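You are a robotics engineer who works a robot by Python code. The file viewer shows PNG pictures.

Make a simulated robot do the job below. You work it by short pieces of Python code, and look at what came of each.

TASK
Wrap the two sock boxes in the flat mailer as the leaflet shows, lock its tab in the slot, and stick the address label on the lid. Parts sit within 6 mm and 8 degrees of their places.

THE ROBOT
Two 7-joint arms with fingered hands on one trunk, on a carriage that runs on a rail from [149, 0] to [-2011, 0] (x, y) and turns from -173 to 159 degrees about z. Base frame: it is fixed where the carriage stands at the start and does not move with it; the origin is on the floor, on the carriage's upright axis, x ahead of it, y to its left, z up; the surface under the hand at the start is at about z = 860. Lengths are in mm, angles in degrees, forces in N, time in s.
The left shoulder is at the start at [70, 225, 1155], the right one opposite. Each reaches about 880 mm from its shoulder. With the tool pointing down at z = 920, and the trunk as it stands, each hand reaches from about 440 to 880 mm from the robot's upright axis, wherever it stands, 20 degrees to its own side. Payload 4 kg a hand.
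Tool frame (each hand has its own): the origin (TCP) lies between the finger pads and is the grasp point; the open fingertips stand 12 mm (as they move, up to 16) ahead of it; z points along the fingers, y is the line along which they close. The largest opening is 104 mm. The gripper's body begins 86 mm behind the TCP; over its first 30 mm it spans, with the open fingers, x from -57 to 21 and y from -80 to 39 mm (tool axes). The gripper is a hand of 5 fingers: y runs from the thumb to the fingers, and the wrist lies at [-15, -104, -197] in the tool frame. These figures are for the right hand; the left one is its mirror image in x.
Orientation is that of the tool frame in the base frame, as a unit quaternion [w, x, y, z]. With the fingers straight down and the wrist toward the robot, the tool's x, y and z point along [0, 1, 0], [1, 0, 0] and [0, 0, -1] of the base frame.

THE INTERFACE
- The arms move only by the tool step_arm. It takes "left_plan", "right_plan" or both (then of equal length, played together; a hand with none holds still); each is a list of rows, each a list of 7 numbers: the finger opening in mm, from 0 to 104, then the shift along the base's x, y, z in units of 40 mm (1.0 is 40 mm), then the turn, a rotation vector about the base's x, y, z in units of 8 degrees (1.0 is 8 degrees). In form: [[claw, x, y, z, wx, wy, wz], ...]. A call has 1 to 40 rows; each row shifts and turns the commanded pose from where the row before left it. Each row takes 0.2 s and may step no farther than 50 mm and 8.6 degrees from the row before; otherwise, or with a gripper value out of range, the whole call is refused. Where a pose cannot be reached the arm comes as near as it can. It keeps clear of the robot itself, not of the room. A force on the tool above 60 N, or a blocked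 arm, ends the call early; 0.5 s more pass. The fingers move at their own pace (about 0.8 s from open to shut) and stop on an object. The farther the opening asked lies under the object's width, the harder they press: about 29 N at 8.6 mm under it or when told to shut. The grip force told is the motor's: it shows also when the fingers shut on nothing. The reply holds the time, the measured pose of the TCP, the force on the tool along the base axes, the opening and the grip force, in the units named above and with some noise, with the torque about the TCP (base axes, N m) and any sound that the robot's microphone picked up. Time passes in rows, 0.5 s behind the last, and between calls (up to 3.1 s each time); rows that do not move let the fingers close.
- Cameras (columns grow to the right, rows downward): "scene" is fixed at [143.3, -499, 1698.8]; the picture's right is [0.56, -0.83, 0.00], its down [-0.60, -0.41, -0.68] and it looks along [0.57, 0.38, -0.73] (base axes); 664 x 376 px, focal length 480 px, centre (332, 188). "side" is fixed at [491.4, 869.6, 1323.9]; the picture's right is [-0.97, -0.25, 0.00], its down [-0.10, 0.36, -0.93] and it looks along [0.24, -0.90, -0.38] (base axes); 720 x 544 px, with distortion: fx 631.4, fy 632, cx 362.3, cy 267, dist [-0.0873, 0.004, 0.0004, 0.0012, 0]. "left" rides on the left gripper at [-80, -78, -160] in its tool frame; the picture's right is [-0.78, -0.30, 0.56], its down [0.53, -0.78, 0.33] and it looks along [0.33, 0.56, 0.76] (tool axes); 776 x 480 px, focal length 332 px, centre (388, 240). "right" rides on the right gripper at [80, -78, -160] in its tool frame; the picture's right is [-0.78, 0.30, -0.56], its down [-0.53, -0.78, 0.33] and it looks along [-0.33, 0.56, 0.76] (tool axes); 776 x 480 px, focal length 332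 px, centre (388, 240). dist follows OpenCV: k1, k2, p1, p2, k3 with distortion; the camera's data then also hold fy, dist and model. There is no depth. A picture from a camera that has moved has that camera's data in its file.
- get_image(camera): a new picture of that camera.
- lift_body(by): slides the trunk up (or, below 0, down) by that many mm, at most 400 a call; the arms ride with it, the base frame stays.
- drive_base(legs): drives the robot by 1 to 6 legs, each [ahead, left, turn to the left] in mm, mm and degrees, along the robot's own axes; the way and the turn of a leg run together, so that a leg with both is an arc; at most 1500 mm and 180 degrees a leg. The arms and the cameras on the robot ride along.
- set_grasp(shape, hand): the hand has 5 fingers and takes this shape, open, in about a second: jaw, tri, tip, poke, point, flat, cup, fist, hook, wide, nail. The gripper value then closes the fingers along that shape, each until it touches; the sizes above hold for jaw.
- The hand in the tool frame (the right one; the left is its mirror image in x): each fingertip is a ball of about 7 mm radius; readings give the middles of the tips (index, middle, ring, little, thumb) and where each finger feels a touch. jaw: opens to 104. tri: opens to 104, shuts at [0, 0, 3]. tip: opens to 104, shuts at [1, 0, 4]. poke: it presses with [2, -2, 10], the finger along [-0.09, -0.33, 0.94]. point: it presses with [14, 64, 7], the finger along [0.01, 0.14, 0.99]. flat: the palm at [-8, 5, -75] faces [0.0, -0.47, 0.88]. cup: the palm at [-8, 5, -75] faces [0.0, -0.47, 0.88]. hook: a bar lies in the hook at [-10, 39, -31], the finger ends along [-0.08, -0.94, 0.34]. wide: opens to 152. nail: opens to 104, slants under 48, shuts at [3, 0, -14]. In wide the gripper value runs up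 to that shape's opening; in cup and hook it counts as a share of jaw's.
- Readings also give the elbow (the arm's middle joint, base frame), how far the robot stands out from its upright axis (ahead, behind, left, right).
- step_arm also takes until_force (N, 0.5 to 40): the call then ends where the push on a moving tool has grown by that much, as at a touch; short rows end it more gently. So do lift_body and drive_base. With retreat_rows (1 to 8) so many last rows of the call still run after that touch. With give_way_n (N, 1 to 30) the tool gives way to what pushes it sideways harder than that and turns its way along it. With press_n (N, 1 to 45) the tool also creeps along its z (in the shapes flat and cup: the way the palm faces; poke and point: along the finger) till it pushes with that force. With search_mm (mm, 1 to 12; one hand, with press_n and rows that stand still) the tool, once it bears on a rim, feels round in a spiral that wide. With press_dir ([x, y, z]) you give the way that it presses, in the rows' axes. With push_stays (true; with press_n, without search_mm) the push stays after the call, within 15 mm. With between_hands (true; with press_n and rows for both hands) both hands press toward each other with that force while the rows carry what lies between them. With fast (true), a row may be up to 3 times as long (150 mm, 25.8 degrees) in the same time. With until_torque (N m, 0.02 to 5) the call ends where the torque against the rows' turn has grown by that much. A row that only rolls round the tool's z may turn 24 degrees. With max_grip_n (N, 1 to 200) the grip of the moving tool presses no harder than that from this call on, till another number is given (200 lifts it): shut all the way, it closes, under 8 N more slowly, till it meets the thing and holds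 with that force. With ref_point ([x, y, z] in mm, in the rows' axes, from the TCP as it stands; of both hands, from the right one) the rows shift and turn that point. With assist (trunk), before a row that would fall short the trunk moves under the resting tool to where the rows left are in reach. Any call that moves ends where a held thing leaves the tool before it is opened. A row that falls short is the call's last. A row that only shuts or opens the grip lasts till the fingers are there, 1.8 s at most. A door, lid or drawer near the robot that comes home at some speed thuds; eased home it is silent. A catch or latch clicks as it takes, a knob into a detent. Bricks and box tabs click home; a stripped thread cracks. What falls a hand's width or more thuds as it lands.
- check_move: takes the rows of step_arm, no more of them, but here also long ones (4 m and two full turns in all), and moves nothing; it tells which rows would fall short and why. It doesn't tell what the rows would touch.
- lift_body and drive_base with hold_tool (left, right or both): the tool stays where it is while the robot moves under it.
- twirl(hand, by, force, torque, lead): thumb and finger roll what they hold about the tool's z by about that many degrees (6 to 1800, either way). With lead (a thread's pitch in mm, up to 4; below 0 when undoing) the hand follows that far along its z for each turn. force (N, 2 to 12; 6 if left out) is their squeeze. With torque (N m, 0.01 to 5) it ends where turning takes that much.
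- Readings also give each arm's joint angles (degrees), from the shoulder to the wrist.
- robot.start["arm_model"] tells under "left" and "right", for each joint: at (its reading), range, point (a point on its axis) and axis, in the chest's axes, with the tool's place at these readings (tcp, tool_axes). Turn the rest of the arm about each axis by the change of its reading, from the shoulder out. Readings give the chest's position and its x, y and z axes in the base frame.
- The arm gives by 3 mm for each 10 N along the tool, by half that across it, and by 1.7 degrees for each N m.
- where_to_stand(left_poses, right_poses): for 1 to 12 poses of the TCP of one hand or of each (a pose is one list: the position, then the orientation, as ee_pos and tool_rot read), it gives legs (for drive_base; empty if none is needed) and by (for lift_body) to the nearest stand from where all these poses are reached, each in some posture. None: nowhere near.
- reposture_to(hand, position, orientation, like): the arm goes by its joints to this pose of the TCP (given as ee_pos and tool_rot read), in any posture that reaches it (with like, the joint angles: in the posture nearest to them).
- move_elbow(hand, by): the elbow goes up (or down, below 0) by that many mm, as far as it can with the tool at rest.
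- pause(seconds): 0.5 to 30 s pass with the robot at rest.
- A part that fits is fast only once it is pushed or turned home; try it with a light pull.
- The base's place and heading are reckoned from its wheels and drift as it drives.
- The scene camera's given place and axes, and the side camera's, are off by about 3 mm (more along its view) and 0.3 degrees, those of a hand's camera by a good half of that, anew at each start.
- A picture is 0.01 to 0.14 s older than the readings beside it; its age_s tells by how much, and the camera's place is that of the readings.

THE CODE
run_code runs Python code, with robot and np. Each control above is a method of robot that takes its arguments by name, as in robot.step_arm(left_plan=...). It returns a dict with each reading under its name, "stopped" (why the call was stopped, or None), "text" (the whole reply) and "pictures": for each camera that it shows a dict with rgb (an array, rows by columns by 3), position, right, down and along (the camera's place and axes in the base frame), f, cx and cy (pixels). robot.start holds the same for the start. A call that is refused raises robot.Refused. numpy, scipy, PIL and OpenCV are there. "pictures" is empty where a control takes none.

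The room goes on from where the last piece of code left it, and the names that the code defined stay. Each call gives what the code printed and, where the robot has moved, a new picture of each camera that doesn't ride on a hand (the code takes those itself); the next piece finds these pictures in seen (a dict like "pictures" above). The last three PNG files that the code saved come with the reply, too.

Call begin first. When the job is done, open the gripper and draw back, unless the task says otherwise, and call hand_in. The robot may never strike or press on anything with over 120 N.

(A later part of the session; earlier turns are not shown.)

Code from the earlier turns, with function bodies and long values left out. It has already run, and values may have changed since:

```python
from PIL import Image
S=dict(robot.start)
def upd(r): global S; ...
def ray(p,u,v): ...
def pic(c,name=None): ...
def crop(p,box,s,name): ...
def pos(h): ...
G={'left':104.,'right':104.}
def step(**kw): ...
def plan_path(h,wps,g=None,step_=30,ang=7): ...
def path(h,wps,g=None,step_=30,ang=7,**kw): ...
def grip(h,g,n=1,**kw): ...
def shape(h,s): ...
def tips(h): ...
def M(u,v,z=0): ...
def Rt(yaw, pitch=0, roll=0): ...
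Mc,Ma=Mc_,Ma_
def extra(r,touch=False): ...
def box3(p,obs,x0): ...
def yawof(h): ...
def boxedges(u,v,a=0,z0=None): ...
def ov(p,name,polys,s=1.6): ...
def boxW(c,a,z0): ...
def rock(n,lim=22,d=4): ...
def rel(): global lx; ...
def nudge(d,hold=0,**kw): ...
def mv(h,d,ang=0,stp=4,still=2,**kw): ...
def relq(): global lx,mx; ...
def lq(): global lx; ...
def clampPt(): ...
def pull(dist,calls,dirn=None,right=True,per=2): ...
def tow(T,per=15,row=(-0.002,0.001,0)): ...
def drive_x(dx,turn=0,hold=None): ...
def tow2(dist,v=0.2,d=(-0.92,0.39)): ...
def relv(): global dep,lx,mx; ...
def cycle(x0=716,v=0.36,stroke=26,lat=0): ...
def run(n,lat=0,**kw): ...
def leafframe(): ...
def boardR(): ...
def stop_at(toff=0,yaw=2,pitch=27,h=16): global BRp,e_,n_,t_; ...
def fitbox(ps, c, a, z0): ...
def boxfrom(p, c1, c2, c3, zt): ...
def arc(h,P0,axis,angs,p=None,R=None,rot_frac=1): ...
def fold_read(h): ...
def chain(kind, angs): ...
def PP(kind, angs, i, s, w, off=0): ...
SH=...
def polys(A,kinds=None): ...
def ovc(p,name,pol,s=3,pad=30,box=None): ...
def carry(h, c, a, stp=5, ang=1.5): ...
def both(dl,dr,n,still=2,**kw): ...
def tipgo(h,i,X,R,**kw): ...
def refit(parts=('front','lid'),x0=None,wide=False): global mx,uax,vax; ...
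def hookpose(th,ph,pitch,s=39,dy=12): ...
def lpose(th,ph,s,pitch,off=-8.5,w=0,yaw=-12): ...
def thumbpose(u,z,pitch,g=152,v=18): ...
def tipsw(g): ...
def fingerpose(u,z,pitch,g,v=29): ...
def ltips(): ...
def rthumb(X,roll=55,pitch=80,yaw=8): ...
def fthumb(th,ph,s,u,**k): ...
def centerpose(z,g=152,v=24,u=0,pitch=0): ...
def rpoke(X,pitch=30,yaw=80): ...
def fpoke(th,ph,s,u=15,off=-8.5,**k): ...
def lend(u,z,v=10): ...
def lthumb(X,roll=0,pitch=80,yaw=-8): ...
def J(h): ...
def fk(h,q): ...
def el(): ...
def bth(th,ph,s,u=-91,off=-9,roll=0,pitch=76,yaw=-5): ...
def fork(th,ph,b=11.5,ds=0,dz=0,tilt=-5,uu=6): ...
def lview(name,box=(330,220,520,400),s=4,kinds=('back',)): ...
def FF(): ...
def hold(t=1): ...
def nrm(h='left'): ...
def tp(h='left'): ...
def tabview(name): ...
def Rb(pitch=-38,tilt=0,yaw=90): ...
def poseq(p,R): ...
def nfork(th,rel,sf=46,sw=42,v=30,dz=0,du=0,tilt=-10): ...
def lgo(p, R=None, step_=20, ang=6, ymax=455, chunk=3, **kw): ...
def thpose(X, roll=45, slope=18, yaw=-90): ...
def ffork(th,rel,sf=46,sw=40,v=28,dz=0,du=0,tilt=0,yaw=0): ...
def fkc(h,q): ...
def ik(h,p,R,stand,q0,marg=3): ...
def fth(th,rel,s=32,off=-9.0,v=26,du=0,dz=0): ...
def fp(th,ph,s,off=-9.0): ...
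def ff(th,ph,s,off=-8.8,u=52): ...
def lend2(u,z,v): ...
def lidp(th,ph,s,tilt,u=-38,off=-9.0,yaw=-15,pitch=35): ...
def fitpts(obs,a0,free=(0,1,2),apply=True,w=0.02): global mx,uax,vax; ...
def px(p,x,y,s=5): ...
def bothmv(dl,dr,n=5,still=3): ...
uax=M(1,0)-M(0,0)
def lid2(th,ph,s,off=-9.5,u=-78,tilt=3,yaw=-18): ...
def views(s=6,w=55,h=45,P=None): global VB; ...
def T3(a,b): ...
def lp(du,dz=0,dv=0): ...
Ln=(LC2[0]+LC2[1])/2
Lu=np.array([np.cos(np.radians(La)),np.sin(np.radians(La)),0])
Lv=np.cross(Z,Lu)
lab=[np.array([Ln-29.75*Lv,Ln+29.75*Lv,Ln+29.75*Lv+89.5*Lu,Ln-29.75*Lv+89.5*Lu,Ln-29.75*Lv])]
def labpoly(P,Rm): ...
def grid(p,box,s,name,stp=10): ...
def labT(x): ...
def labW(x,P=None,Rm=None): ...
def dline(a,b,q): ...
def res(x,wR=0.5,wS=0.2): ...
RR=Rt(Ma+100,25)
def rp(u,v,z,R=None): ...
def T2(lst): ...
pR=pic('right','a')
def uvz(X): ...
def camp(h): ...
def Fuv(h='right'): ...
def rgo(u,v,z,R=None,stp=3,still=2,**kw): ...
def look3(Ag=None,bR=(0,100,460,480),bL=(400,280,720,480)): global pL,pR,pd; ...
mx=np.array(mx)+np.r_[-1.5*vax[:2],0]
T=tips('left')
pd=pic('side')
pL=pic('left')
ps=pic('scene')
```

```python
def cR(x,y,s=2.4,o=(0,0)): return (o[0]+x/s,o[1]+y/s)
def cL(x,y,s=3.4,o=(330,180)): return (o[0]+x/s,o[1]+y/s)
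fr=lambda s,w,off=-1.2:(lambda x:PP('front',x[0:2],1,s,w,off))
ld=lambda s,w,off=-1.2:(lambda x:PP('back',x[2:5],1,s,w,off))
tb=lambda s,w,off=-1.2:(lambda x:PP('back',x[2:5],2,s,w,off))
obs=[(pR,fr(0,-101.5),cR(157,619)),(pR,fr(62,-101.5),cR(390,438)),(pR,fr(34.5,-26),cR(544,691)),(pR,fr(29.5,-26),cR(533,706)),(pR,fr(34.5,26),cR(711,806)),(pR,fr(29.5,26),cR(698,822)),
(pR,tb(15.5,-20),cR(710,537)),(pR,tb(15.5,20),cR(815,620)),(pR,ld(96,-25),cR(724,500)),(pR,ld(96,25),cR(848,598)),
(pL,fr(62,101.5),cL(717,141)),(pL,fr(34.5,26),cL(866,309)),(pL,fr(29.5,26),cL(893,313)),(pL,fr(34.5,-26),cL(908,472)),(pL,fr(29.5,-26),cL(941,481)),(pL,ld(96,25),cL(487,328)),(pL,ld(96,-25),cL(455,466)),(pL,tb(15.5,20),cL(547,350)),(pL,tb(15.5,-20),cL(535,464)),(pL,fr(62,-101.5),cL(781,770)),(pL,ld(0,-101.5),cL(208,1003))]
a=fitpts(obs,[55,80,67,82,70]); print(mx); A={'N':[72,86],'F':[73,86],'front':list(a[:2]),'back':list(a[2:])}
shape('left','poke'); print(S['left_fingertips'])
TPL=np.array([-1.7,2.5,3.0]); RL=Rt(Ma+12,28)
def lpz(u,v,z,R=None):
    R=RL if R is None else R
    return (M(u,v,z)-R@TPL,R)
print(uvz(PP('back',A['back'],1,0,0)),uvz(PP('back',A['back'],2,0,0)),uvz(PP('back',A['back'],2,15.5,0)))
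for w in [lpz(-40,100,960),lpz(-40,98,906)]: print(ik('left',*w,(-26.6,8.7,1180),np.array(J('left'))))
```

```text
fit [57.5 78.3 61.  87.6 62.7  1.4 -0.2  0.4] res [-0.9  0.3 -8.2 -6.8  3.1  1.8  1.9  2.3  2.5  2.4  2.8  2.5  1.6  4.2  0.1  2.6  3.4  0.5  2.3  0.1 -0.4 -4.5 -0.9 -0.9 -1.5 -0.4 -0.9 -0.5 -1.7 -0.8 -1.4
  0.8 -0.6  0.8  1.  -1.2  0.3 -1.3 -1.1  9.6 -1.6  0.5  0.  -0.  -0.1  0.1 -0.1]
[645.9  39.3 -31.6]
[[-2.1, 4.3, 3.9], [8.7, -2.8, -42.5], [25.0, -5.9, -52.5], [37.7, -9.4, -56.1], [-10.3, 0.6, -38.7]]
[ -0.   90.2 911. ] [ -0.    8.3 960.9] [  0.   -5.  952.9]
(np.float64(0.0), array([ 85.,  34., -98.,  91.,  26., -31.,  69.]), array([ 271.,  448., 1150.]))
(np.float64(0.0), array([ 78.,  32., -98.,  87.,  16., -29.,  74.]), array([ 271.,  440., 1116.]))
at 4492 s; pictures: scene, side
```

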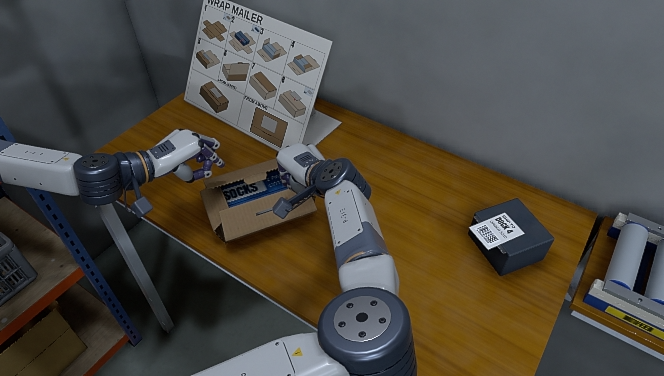

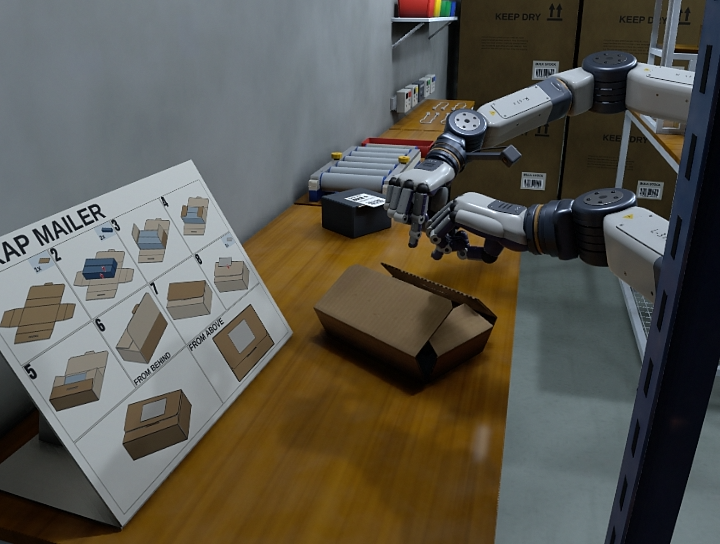

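```python
obs2=[o_ for i,o_ in enumerate(obs) if i not in (1,10,19)]
a=fitpts(obs2,[55,80,67,82,70]); print(mx); A={'N':[72,86],'F':[73,86],'front':list(a[:2]),'back':list(a[2:])}
print(uvz(PP('back',A['back'],1,0,0)),uvz(PP('back',A['back'],2,0,0)),uvz(PP('back',A['back'],2,15.5,0)))
o=T2([('flapN',cR(390,438),cL(781,770)),('tipF',cR(815,620),cL(547,350)),('tipN',cR(710,537),cL(535,464)),('rootF',cR(848,598),cL(487,328)),('rootN',cR(724,500),cL(455,466)),('slotNb',cR(544,691),cL(908,472)),('slotFb',cR(711,806),cL(866,309))])
print(SH['front'],SH['N'])
```

```text
fit [55.5 75.7 65.5 83.5 63.7  0.1  3.3 -0. ] res [-1.8 -1.8  0.6  0.  -0.5  0.5  0.5  1.   0.8  1.  -0.2  2.6 -1.4  1.3  1.9 -1.4  1.2 -1.4 -0.1 -0.8 -0.8  0.1  0.1  0.1 -0.8  0.3 -1.1  0.2 -0.4  0.6  1.5
 -1.4  0.8 -1.1 -3.   1.3  0.  -0.1 -0.   0.  -0.1]
[646.   42.6 -31.6]
[  0.   86.4 912.9] [ -0.    4.1 962.3] [  0.   -9.  953.9]
flapN [-94.3 -50.8 949.7] [0.4 0.4]
tipF [ 20.3  -7.5 954.5] [0.5 0.5]
tipN [-21.3  -9.  955.7] [0.6 0.6]
rootF [ 25.    3.6 962.7] [0.4 0.4]
rootN [-25.2   3.6 963. ] [0.9 0.9]
slotNb [-26.2 -71.1 932.2] [0.2 0.2]
slotFb [ 25.3 -70.7 932. ] [0.2 0.2]
[[(0, -101.5), (51.3, -101.5), (51.3, 101.5), (0, 101.5), (0, -101.5)], [(0, -101.5), (62, -95.5), (62, 95.5), (0, 101.5)]] [[(0, -61), (49, -61), (49, 61), (0, 61), (0, -61)], [(0, -61), (50.5, -49), (50.5, 49), (0, 61)]]
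at 4492 s; pictures: none, as the robot has not moved
```

```python
def lfg(u,v,z,R=None,stp=3,still=2,**kw):
    p,R=lpz(u,v,z,R); rows=plan_path('left',[(p,R)],None,stp,4)+[[G['left'],0,0,0,0,0,0]]*still
    r=step(left_plan=rows[:40],**kw); print('L',uvz(tips('left')[0]),'F',Fuv('left'),r['stopped'],S['left_elbow']); return r
lgo([lpz(-65,60,1000),lpz(-60,104,965)],step_=15)
lfg(-60,104,906,stp=6); print(S['left_fingertips'][0]); lfg(-60,95,906,stp=2)
rgo(8,-30,990,stp=8); rgo(8,-19,968,stp=4); print(S['right_fingertips'][0])
def lookT(P=None,s=5,w=60,h=50):
    global pR,pL
    pR,pL,im=views(s=s,w=w,h=h,P=P); Image.fromarray(im).save('a.png')
lookT(M(0,-3,958)); pd=pic('side'); crop(pd,(290,200,520,400),4.5,'c'); Image.fromarray(pL['rgb']).save('b.png')
```

```text
elbow 460.2 -> [252.9, 457.5, 1106.4]
  elbow 457.7 -> [241.3, 450.2, 1066.5]
elbows [237.7, 450.5, 1064.3] [351.8, -399.1, 1209.7] JL [65.2, 35.2, -69.8, 93.1, 33.3, -39.8, 41.0] JR [98.2, 45.5, -112.4, 80.7, -23.7, 27.6, 112.0]
L [-63.3 101.5 905.7] F [-0.1  0.1  0.1] None [226.5, 440.2, 1030.9]
[-2.5, -0.3, 2.2]
L [-63.   94.9 905. ] F [-0.6  1.2  0.8] None [227.6, 443.9, 1028.9]
[  7.1 -31.4 990.9] F [ 0.2  0.2 -0.3] None
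[  9.2 -22.3 969. ] F [ 0.3  0.1 -0.3] None
[2.2, -0.2, 2.2]
at 4505 s; pictures: scene, side, a.png, c.png, b.png
```

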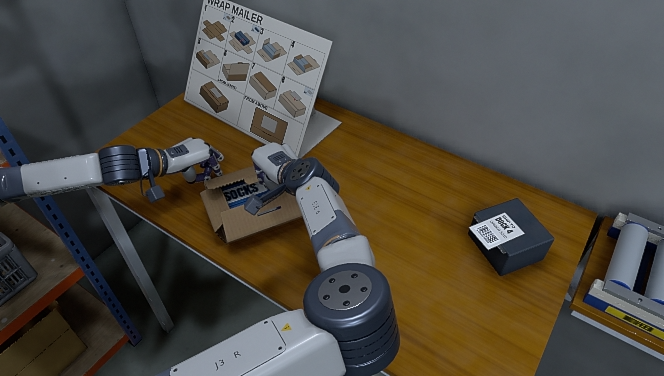

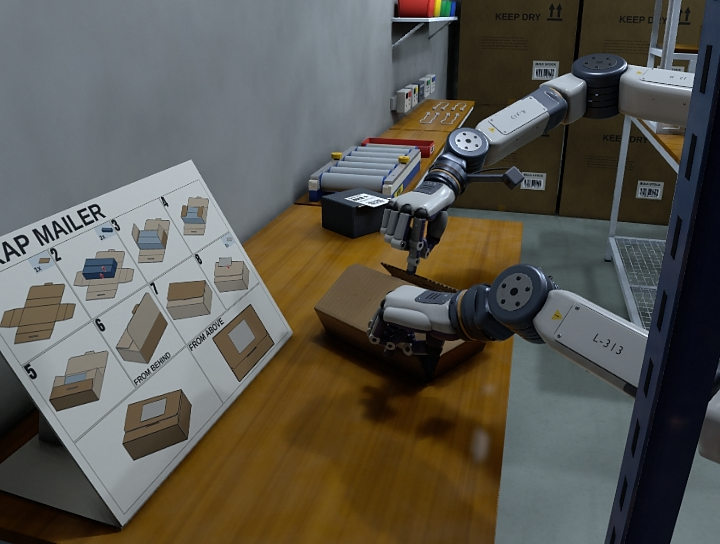

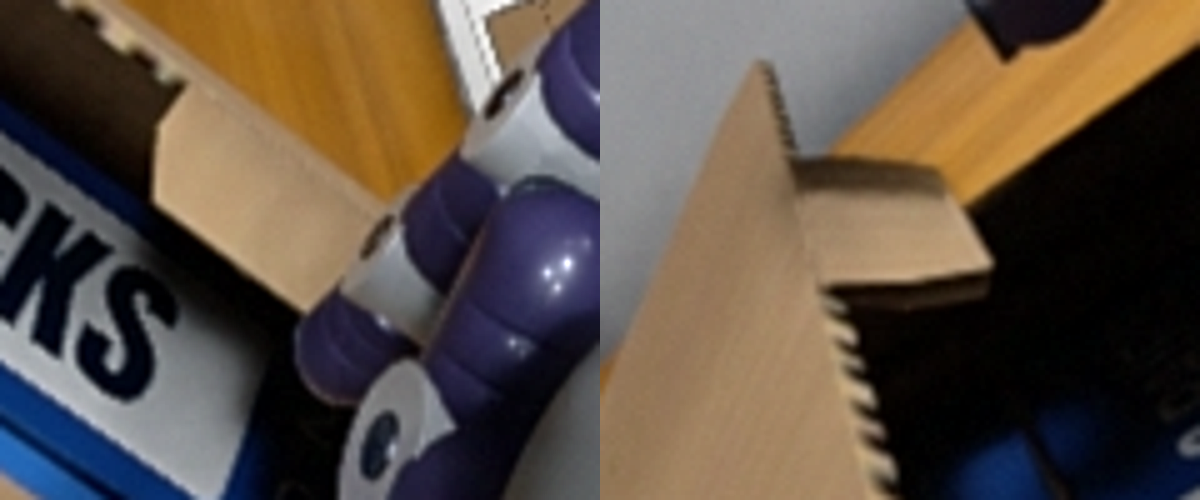

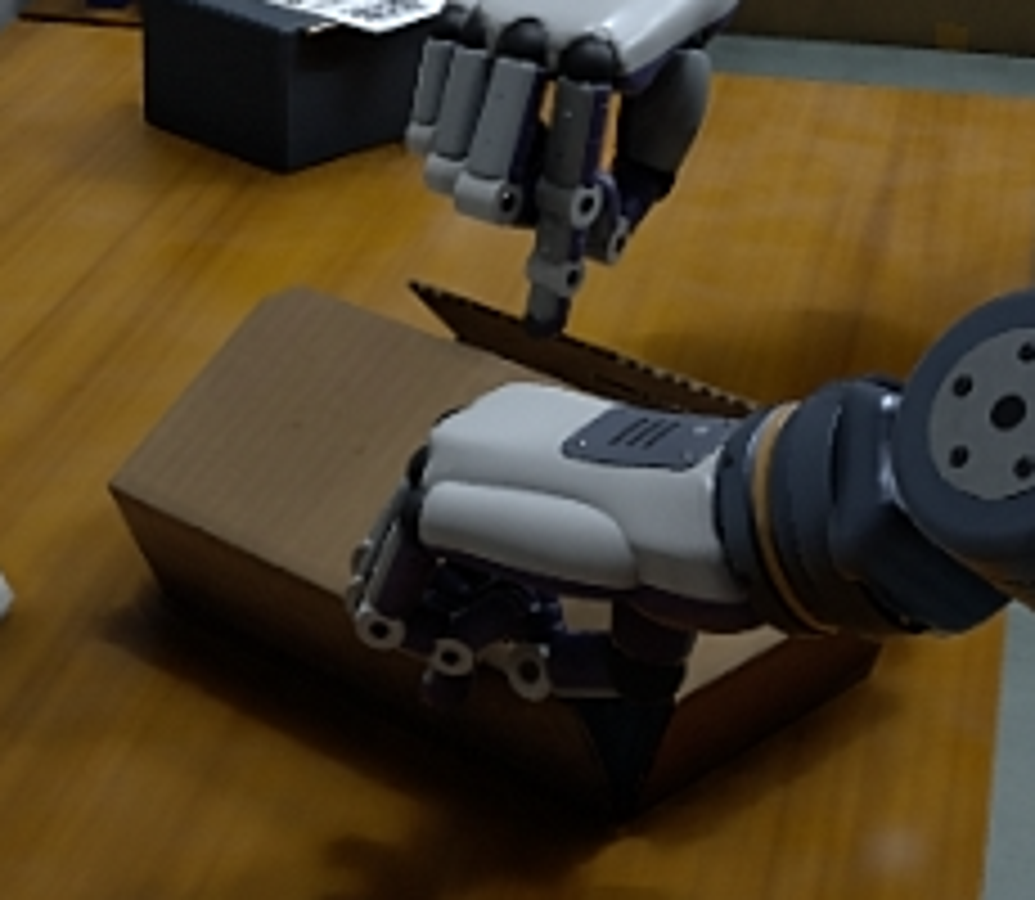

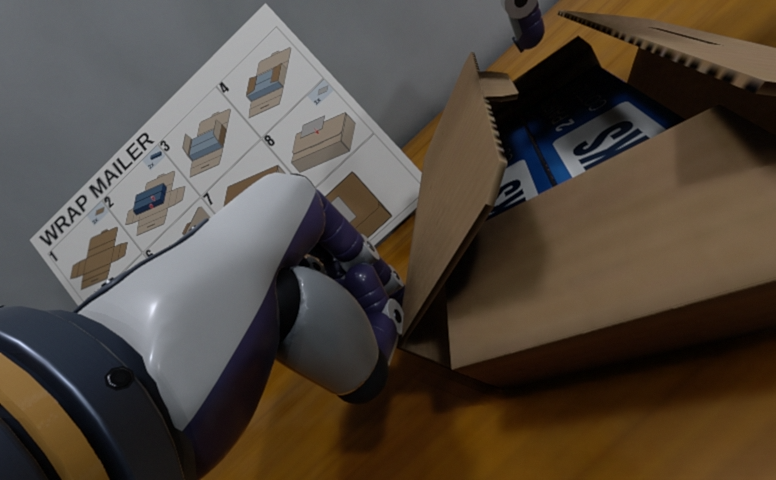

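```python
TPK=np.array([2.2,-0.2,2.2]); TPL=np.array([-2.5,-0.3,2.2])
print(T3((192,84),(822,287)),T3((154,203),(991,264)))
def onu(p,uv,u0):
    o_,d=ray(p,*uv); t=(u0-(o_-M(0,0))@uax)/(d@uax); return uvz(o_+t*d)
def LT(x,y,u0): (p0,x0,y0,s,wd),(p1,x1,y1,_,_)=VB; return onu(p1,(x1+(x-wd)/s,y1+y/s),u0)
print(LT(822,287,-25),LT(991,264,-20),LT(797,157,25),LT(943,167,20))
ims=[]
for v,z in [(-14,961),(-11,957),(-8,954)]:
    rgo(6,v,z,stp=1.5); pR,pL,im=views(s=5,w=60,h=40,P=M(0,-3,958)); ims.append(im); print('  L',Fuv('left'))
Image.fromarray(np.vstack(ims)).save('a.png')
```

```text
[-24.    2.2 102.8   1. ] [-19.2 -10.4  94.1   0.9]
[-25.    2.6 966.9] [-20.   -9.9 958.2] [ 25.    2.6 966.6] [ 20.   -9.6 957.3]
[  4.5 -13.3 961.4] F [ 0.1  0.1 -0.1] None
  L [-0.2  1.1  1. ]
[  5.1 -12.3 954.8] F [-0.5 -0.1  0.2] None
  L [-0.2  0.2  0.7]
[  7.5  -6.5 953.8] F [ 0.1 -0.5 -0.1] None
  L [0.1 1.  0.5]
at 4510 s; pictures: scene, side, a.png
```

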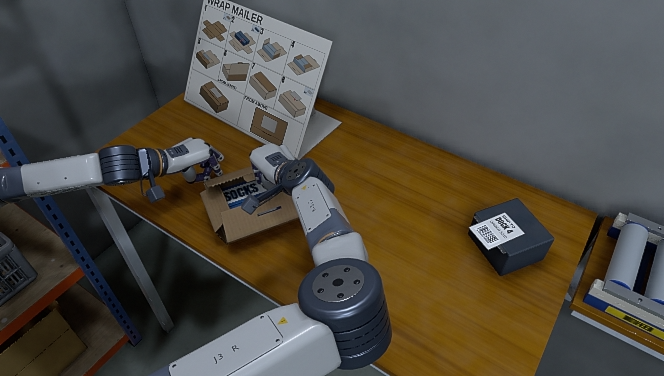

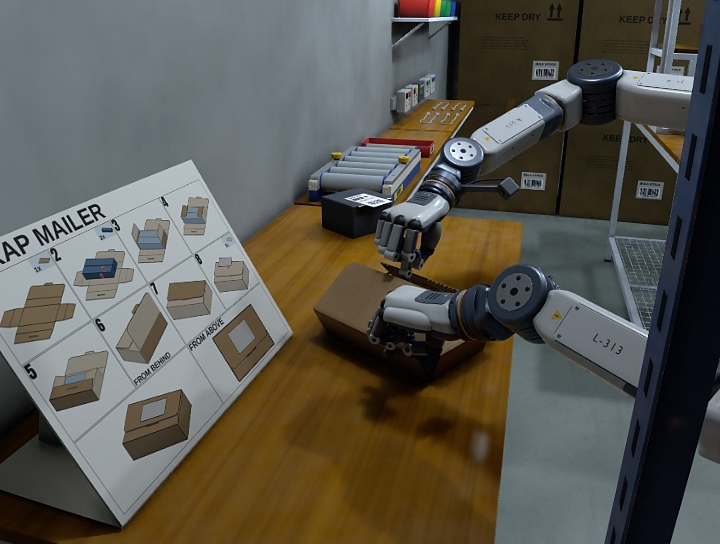

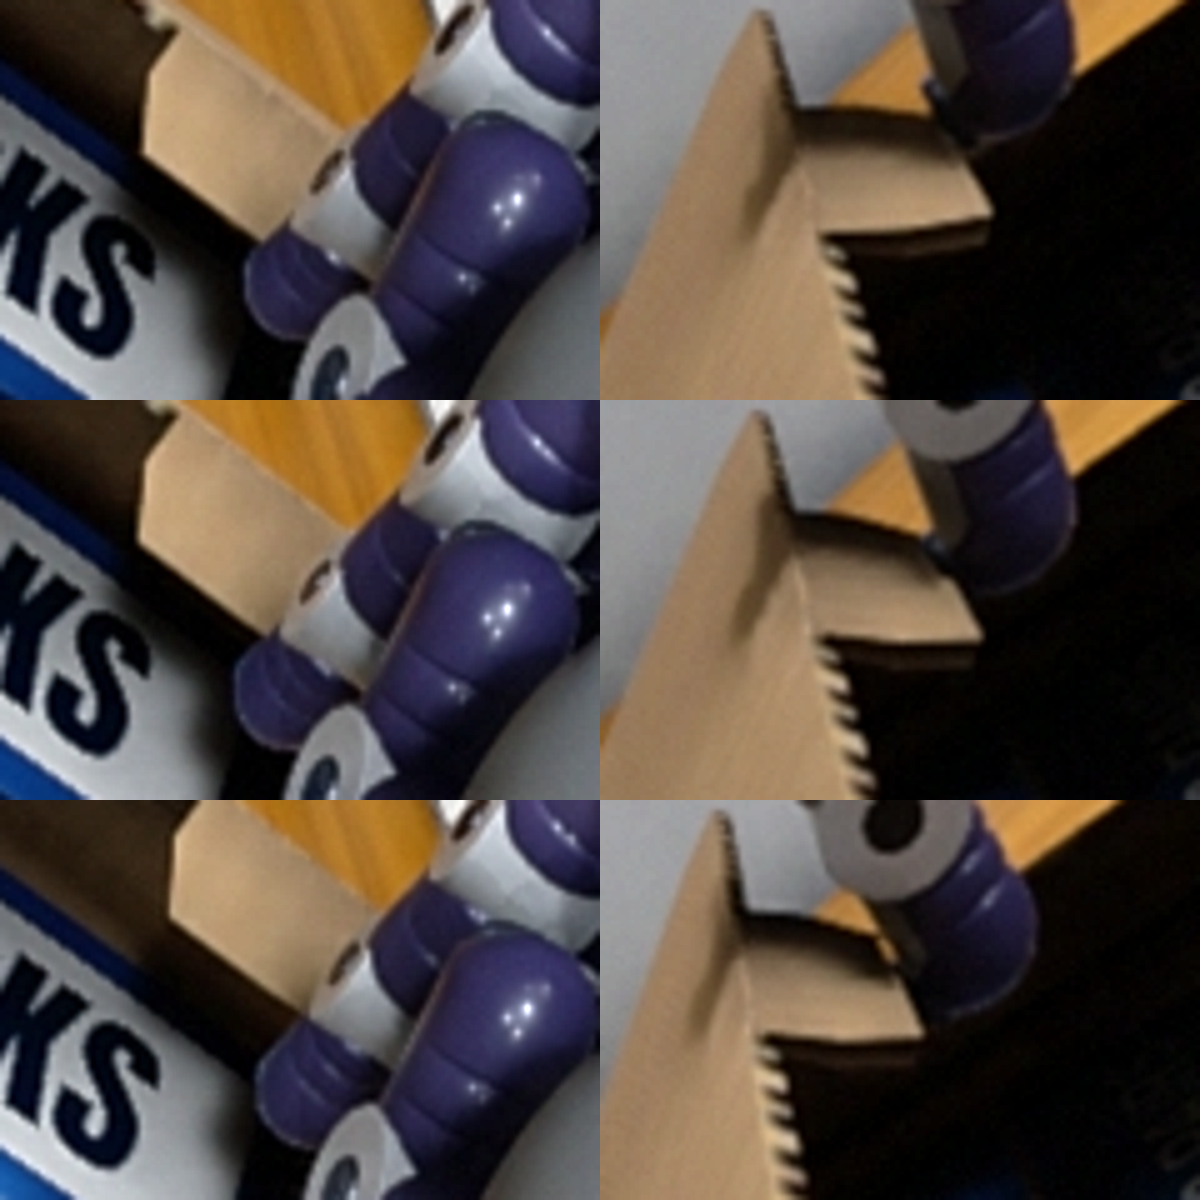

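```python
def tabm(rn,tn,rf=None,tf=None):
    a_=LT(*rn,-25); b_=LT(*tn,-20); d=b_-a_; print('root',a_,'tip',b_,'dir below horiz',round(np.degrees(np.arctan2(-d[2],-d[1])),1))
    if rf: print('far',LT(*rf,25),LT(*tf,20))
tabm((757,237),(922,236),(745,113),(885,148))
Image.fromarray(pL['rgb']).resize((1164,720),Image.BICUBIC).save('b.png'); ovc(pL,'b',polys(A),s=2.4,box=(340,0,776,420))
```

```text
root [-25.    7.3 970.3] tip [-20.   -4.1 960.1] dir below horiz 41.8
far [ 25.    7.6 969.5] [ 20.   -3.1 958.1]
at 4510 s; pictures: b.png
```

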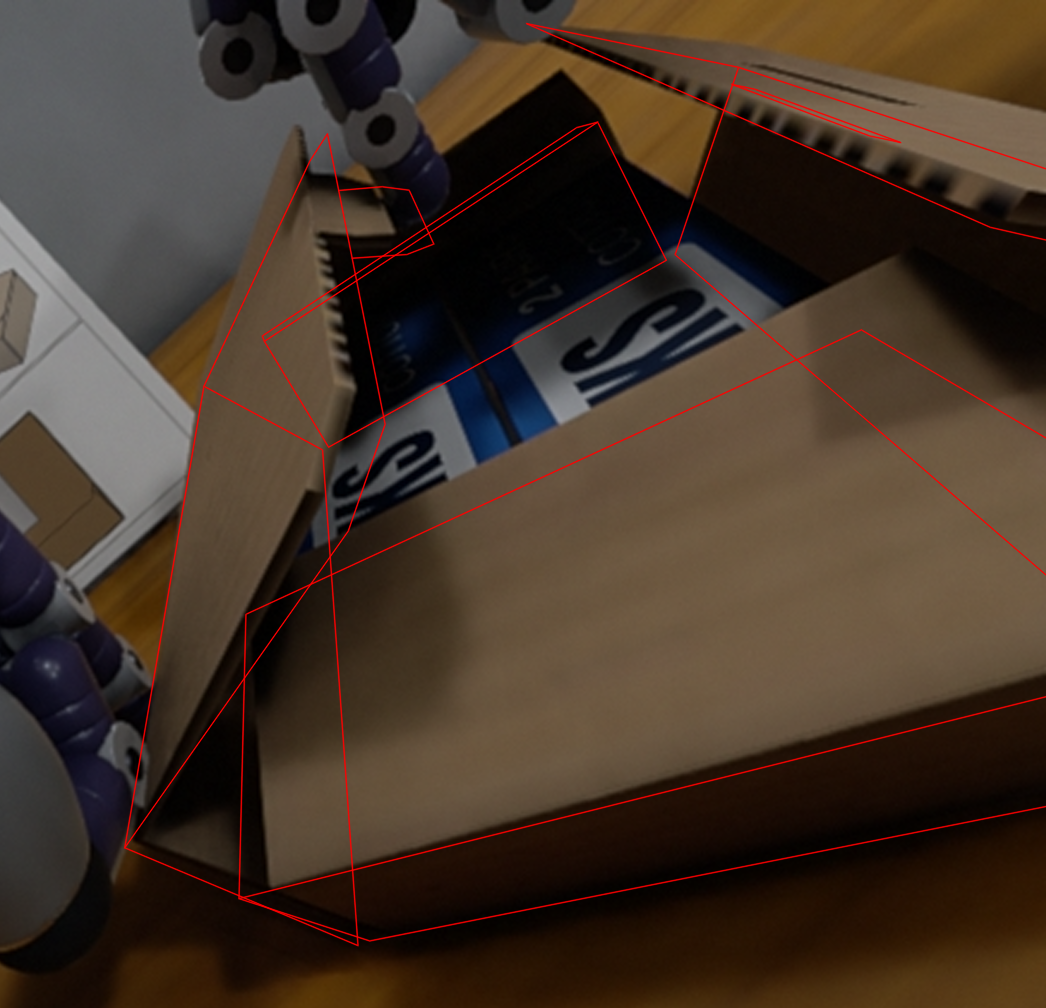

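```python
ims=[]
for v,z in [(-6,948),(-3,942),(0,937)]:
    rgo(7,v,z,stp=1.5); pR,pL,im=views(s=5,w=60,h=40,P=M(0,2,955)); ims.append(im); print('  L',Fuv('left'))
Image.fromarray(np.vstack(ims)).save('a.png'); ovc(pL,'b',polys(A),s=2.4,box=(340,0,776,420))
```

```text
[  6.   -4.3 948. ] F [ 0.1 -0.5  0. ] None
  L [-0.3  1.3  0.9]
[  7.9  -1.  943.1] F [-0.5 -1.1  0.5] None
  L [0.8 1.5 0.5]
[  5.7  -0.6 935.8] F [ 0.5 -1.2  0.8] None
  L [ 0.6  1.2 -0.1]
at 4515 s; pictures: scene, side, a.png, b.png
```

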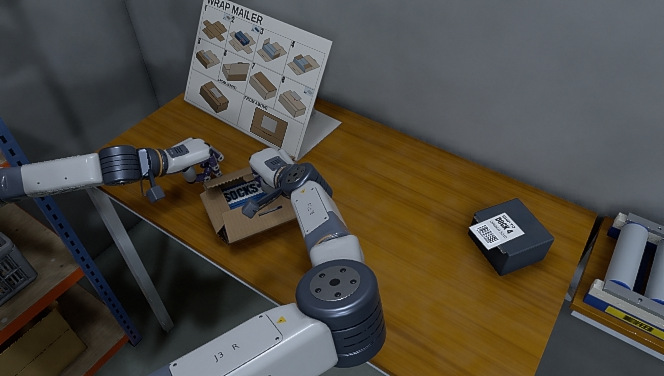

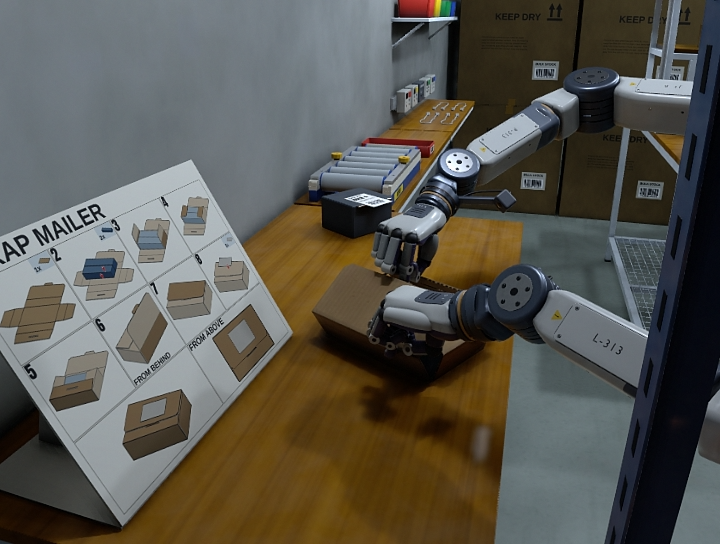

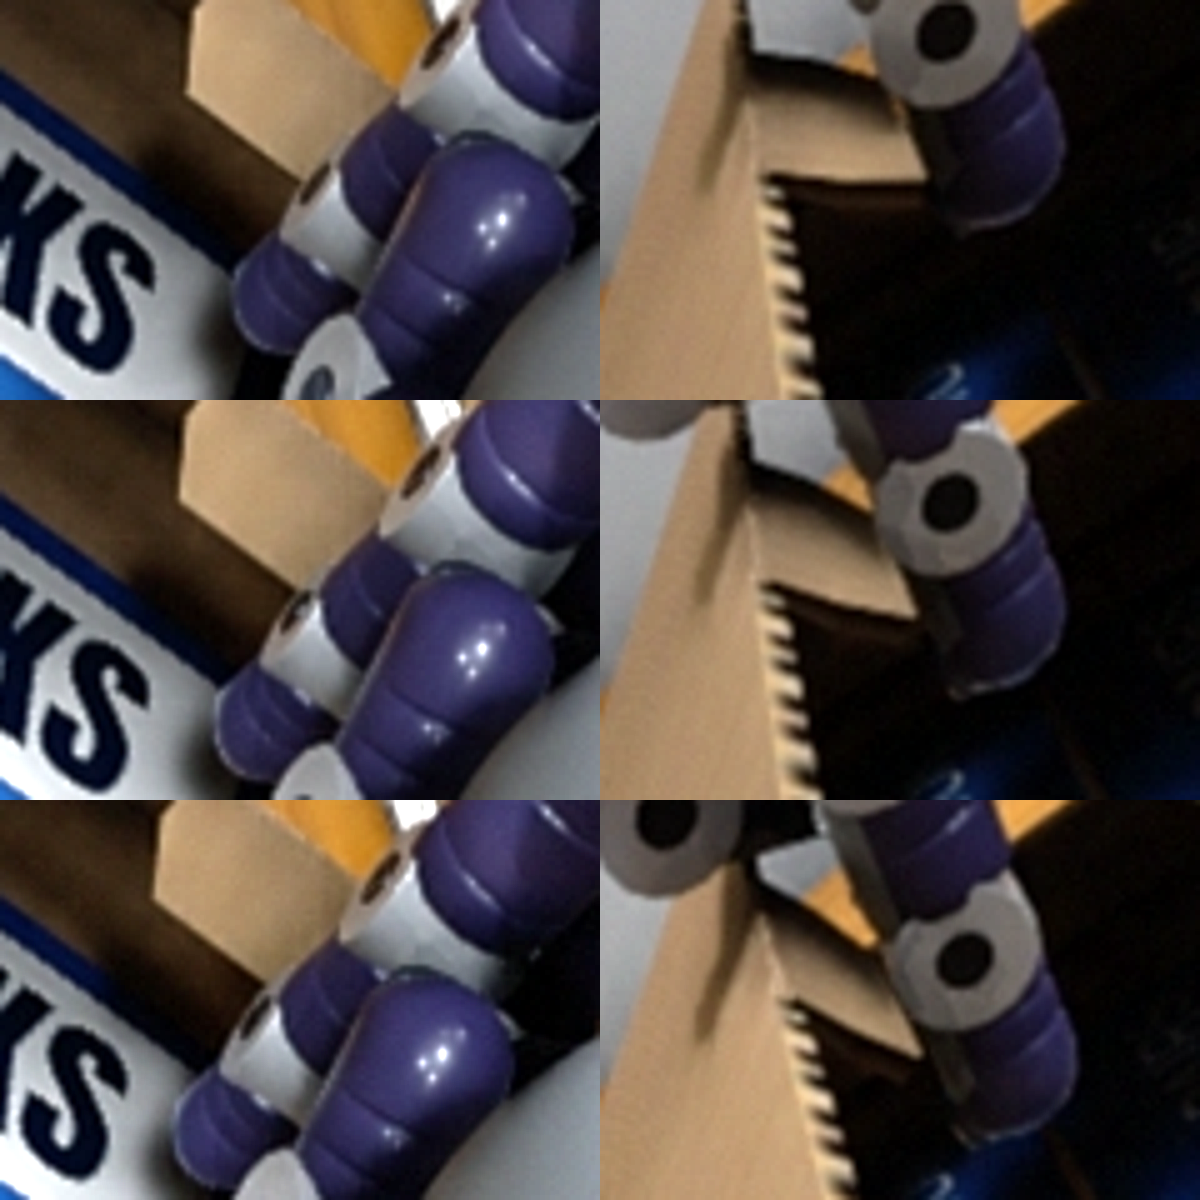

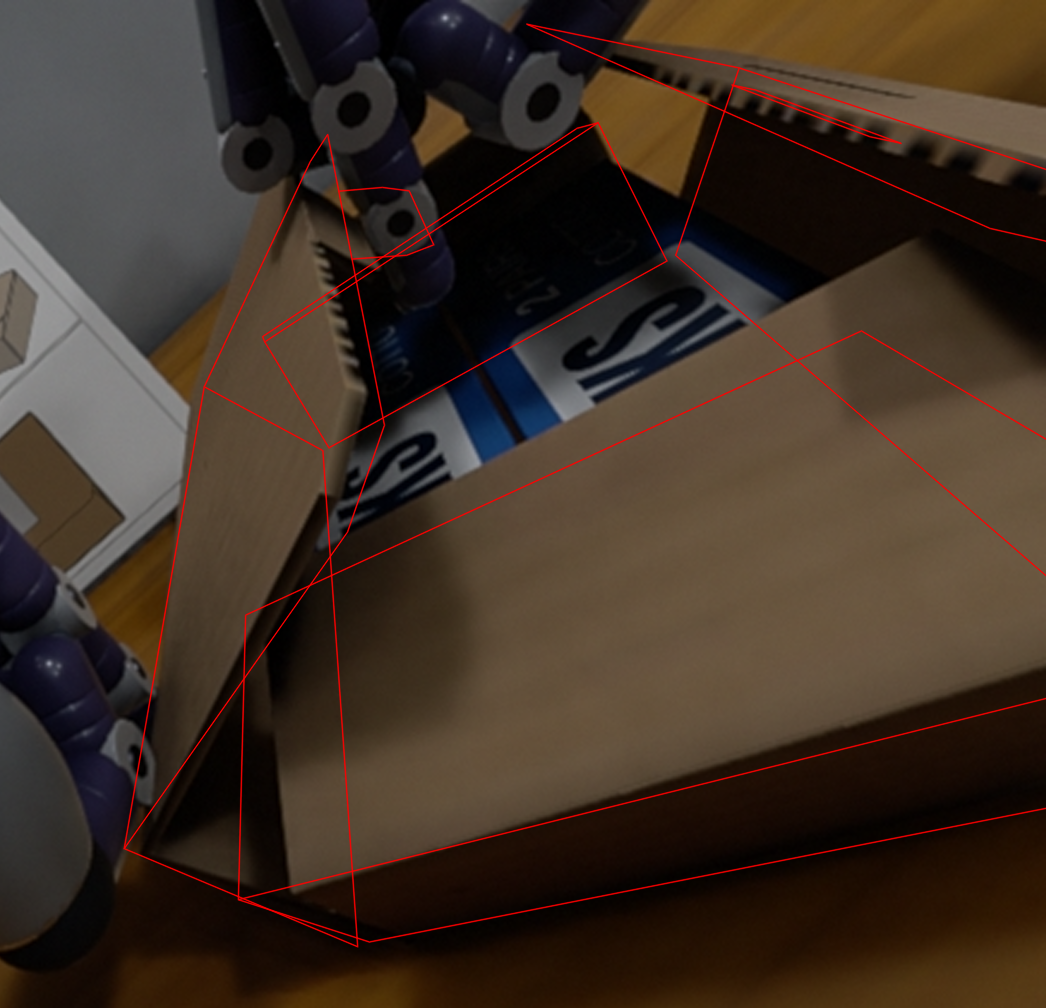

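```python
tabm((783,198),(921,254),(757,90),(880,150))
print(T3((160,20),(857-30,230)) if False else '', T3((154,93),(921,254)))
h=onu(pL,(340+133/2.4,850/2.4),-101.5); print('hinge near',h)
```

```text
root [-25.    8.2 969.4] tip [-20.    1.2 955.9] dir below horiz 62.6
far [ 25.   10.9 968. ] [ 20.    2.8 955.2]
 [-21.    0.8  92.6   0.7]
hinge near [-101.5   85.1  911.8]
at 4515 s; pictures: none, as the robot has not moved
```

```python
ims=[]
for u,v,z in [(4,2,934),(2,4,931),(0,6,929)]:
    rgo(u,v,z,stp=1.2); pR,pL,im=views(s=5,w=60,h=40,P=M(0,6,955)); ims.append(im); print('  L',Fuv('left'),S['right_touch'])
Image.fromarray(np.vstack(ims)).save('a.png'); ovc(pL,'b',polys(A),s=2.4,box=(340,0,776,420))
```

```text
[  4.8   0.8 934.2] F [ 0.5 -2.   1.8] None
  L [-0.8  1.8 -0. ] [[3.3, 13.4, -14.5], [-12.0, 25.2, -22.9], None, None, None]
[  3.9   4.1 931. ] F [ 1.4 -3.6  3. ] None
  L [-0.3  3.3 -0.9] [[2.8, 14.8, -14.4], [-12.1, 26.8, -23.0], None, None, None]
[ -0.7   4.1 930.2] F [ 2.7 -4.5  4.1] None
  L [-2.7  4.5 -1.1] [[2.9, 14.9, -12.2], [-11.1, 26.5, -22.3], None, None, None]
at 4521 s; pictures: scene, side, a.png, b.png
```

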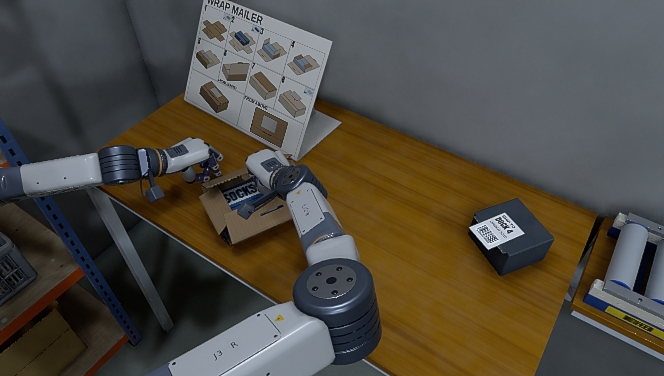

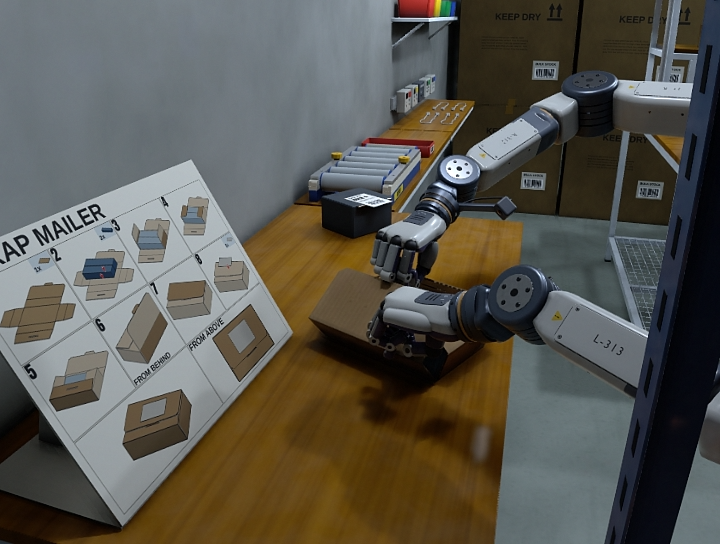

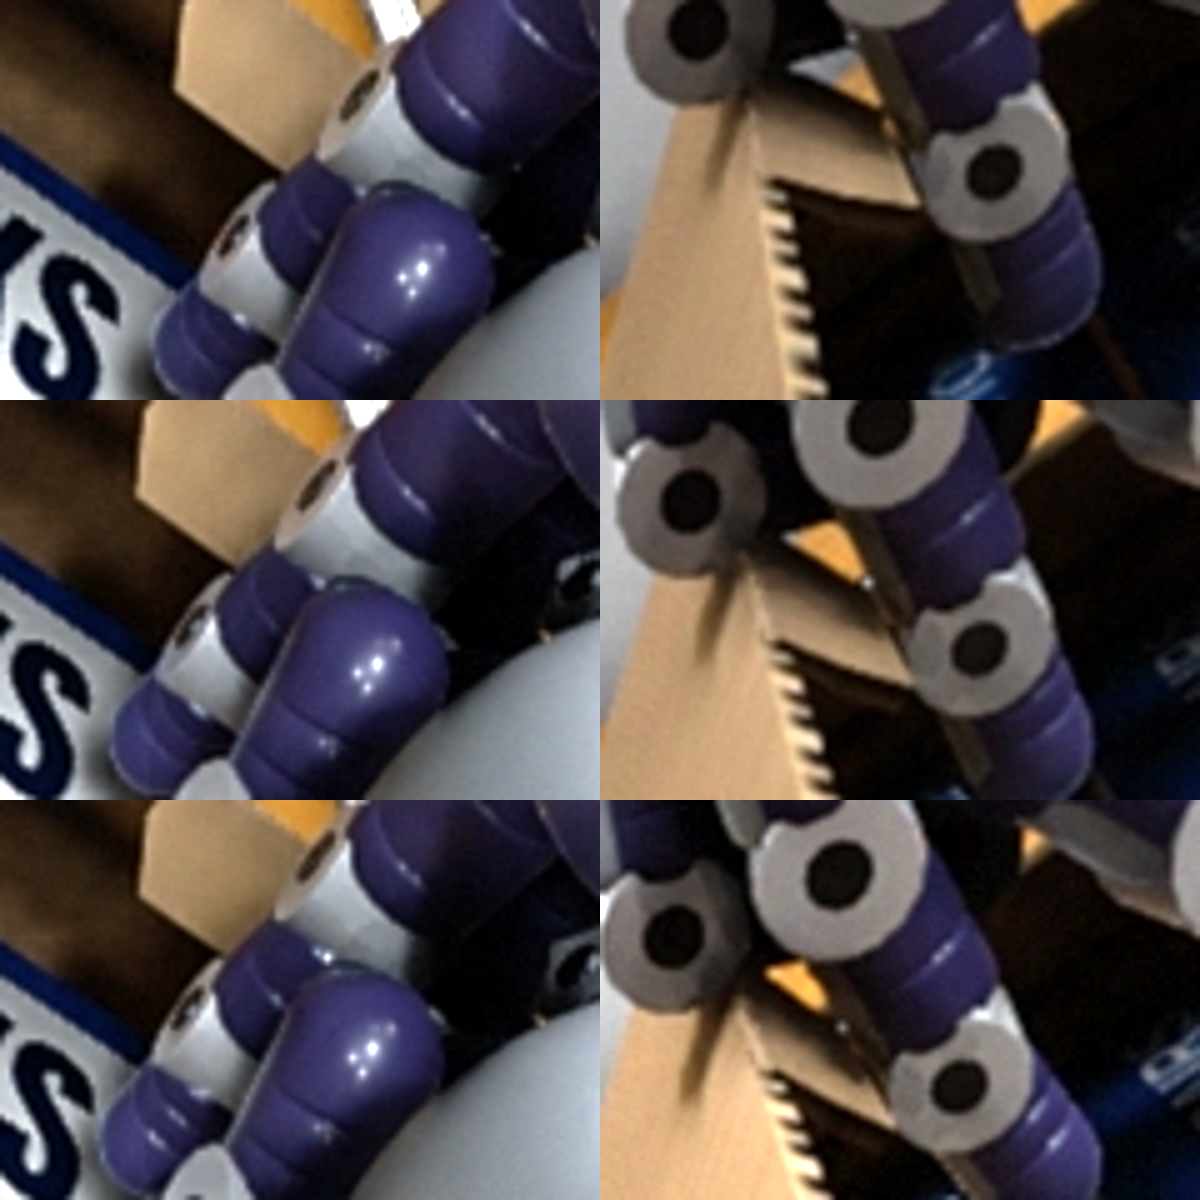

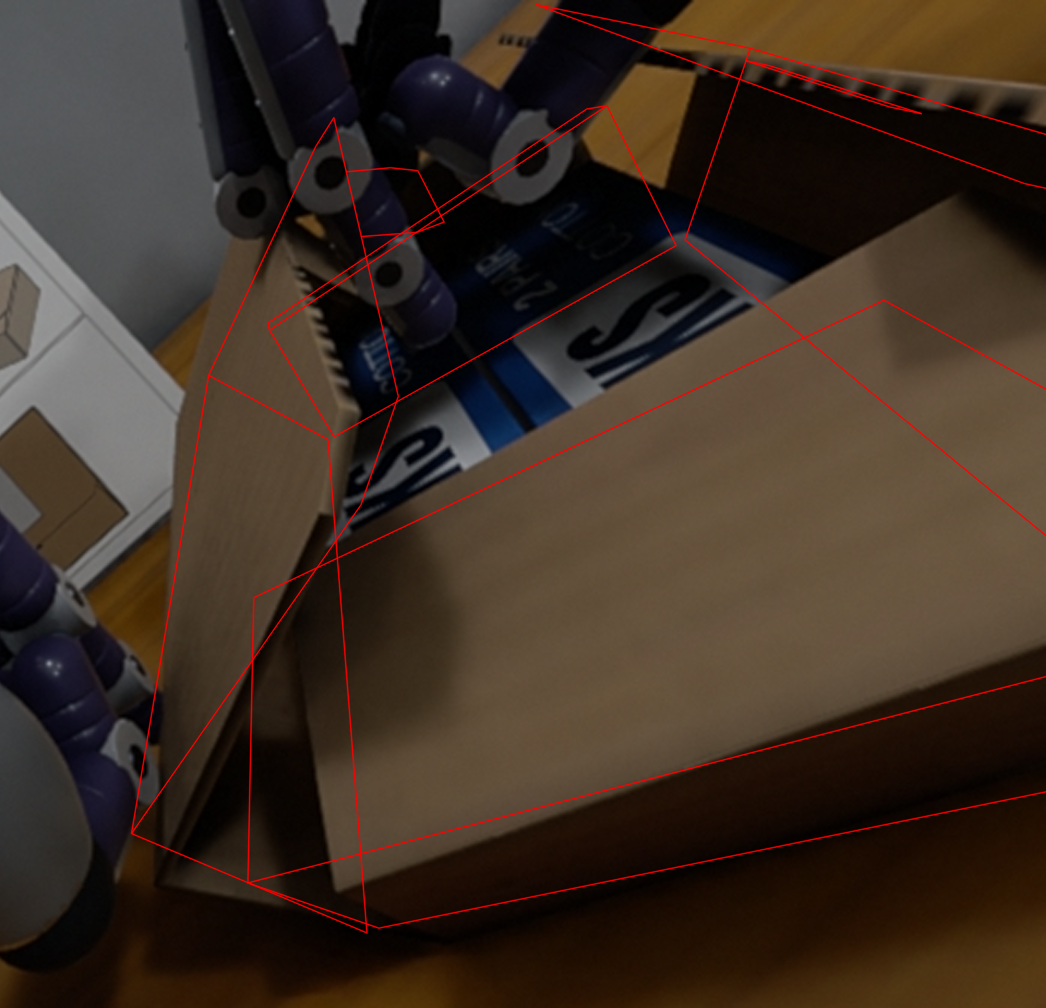

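```python
tabm((765,270),(888,327))
rgo(3,-3,936,stp=2); rgo(5,-16,950,stp=3); rgo(15,-35,990,stp=6)
lfg(-62,102,906,stp=3); lfg(-62,102,950,stp=8)
look3(A,bR=(0,60,460,440),bL=(380,0,776,330))
```

```text
root [-25.   16.8 964.9] tip [-20.   11.1 951.7] dir below horiz 66.6
[  0.8   0.1 934.1] F [ 0.2 -0.8  0.8] None
[  3.9 -14.  945.8] F [-0.3 -0.1  0.4] None
[ 12.2 -35.1 989.1] F [-0.4  0.3 -0.2] None
L [-60.8 101.5 904.9] F [0.3 0.2 0.1] None [230.3, 443.2, 1030.2]
L [-62.4 102.8 946.4] F [0.2 0.  0.1] None [233.5, 450.8, 1049.5]
at 4531 s; pictures: scene, side, a.png, b.png, c.png
```

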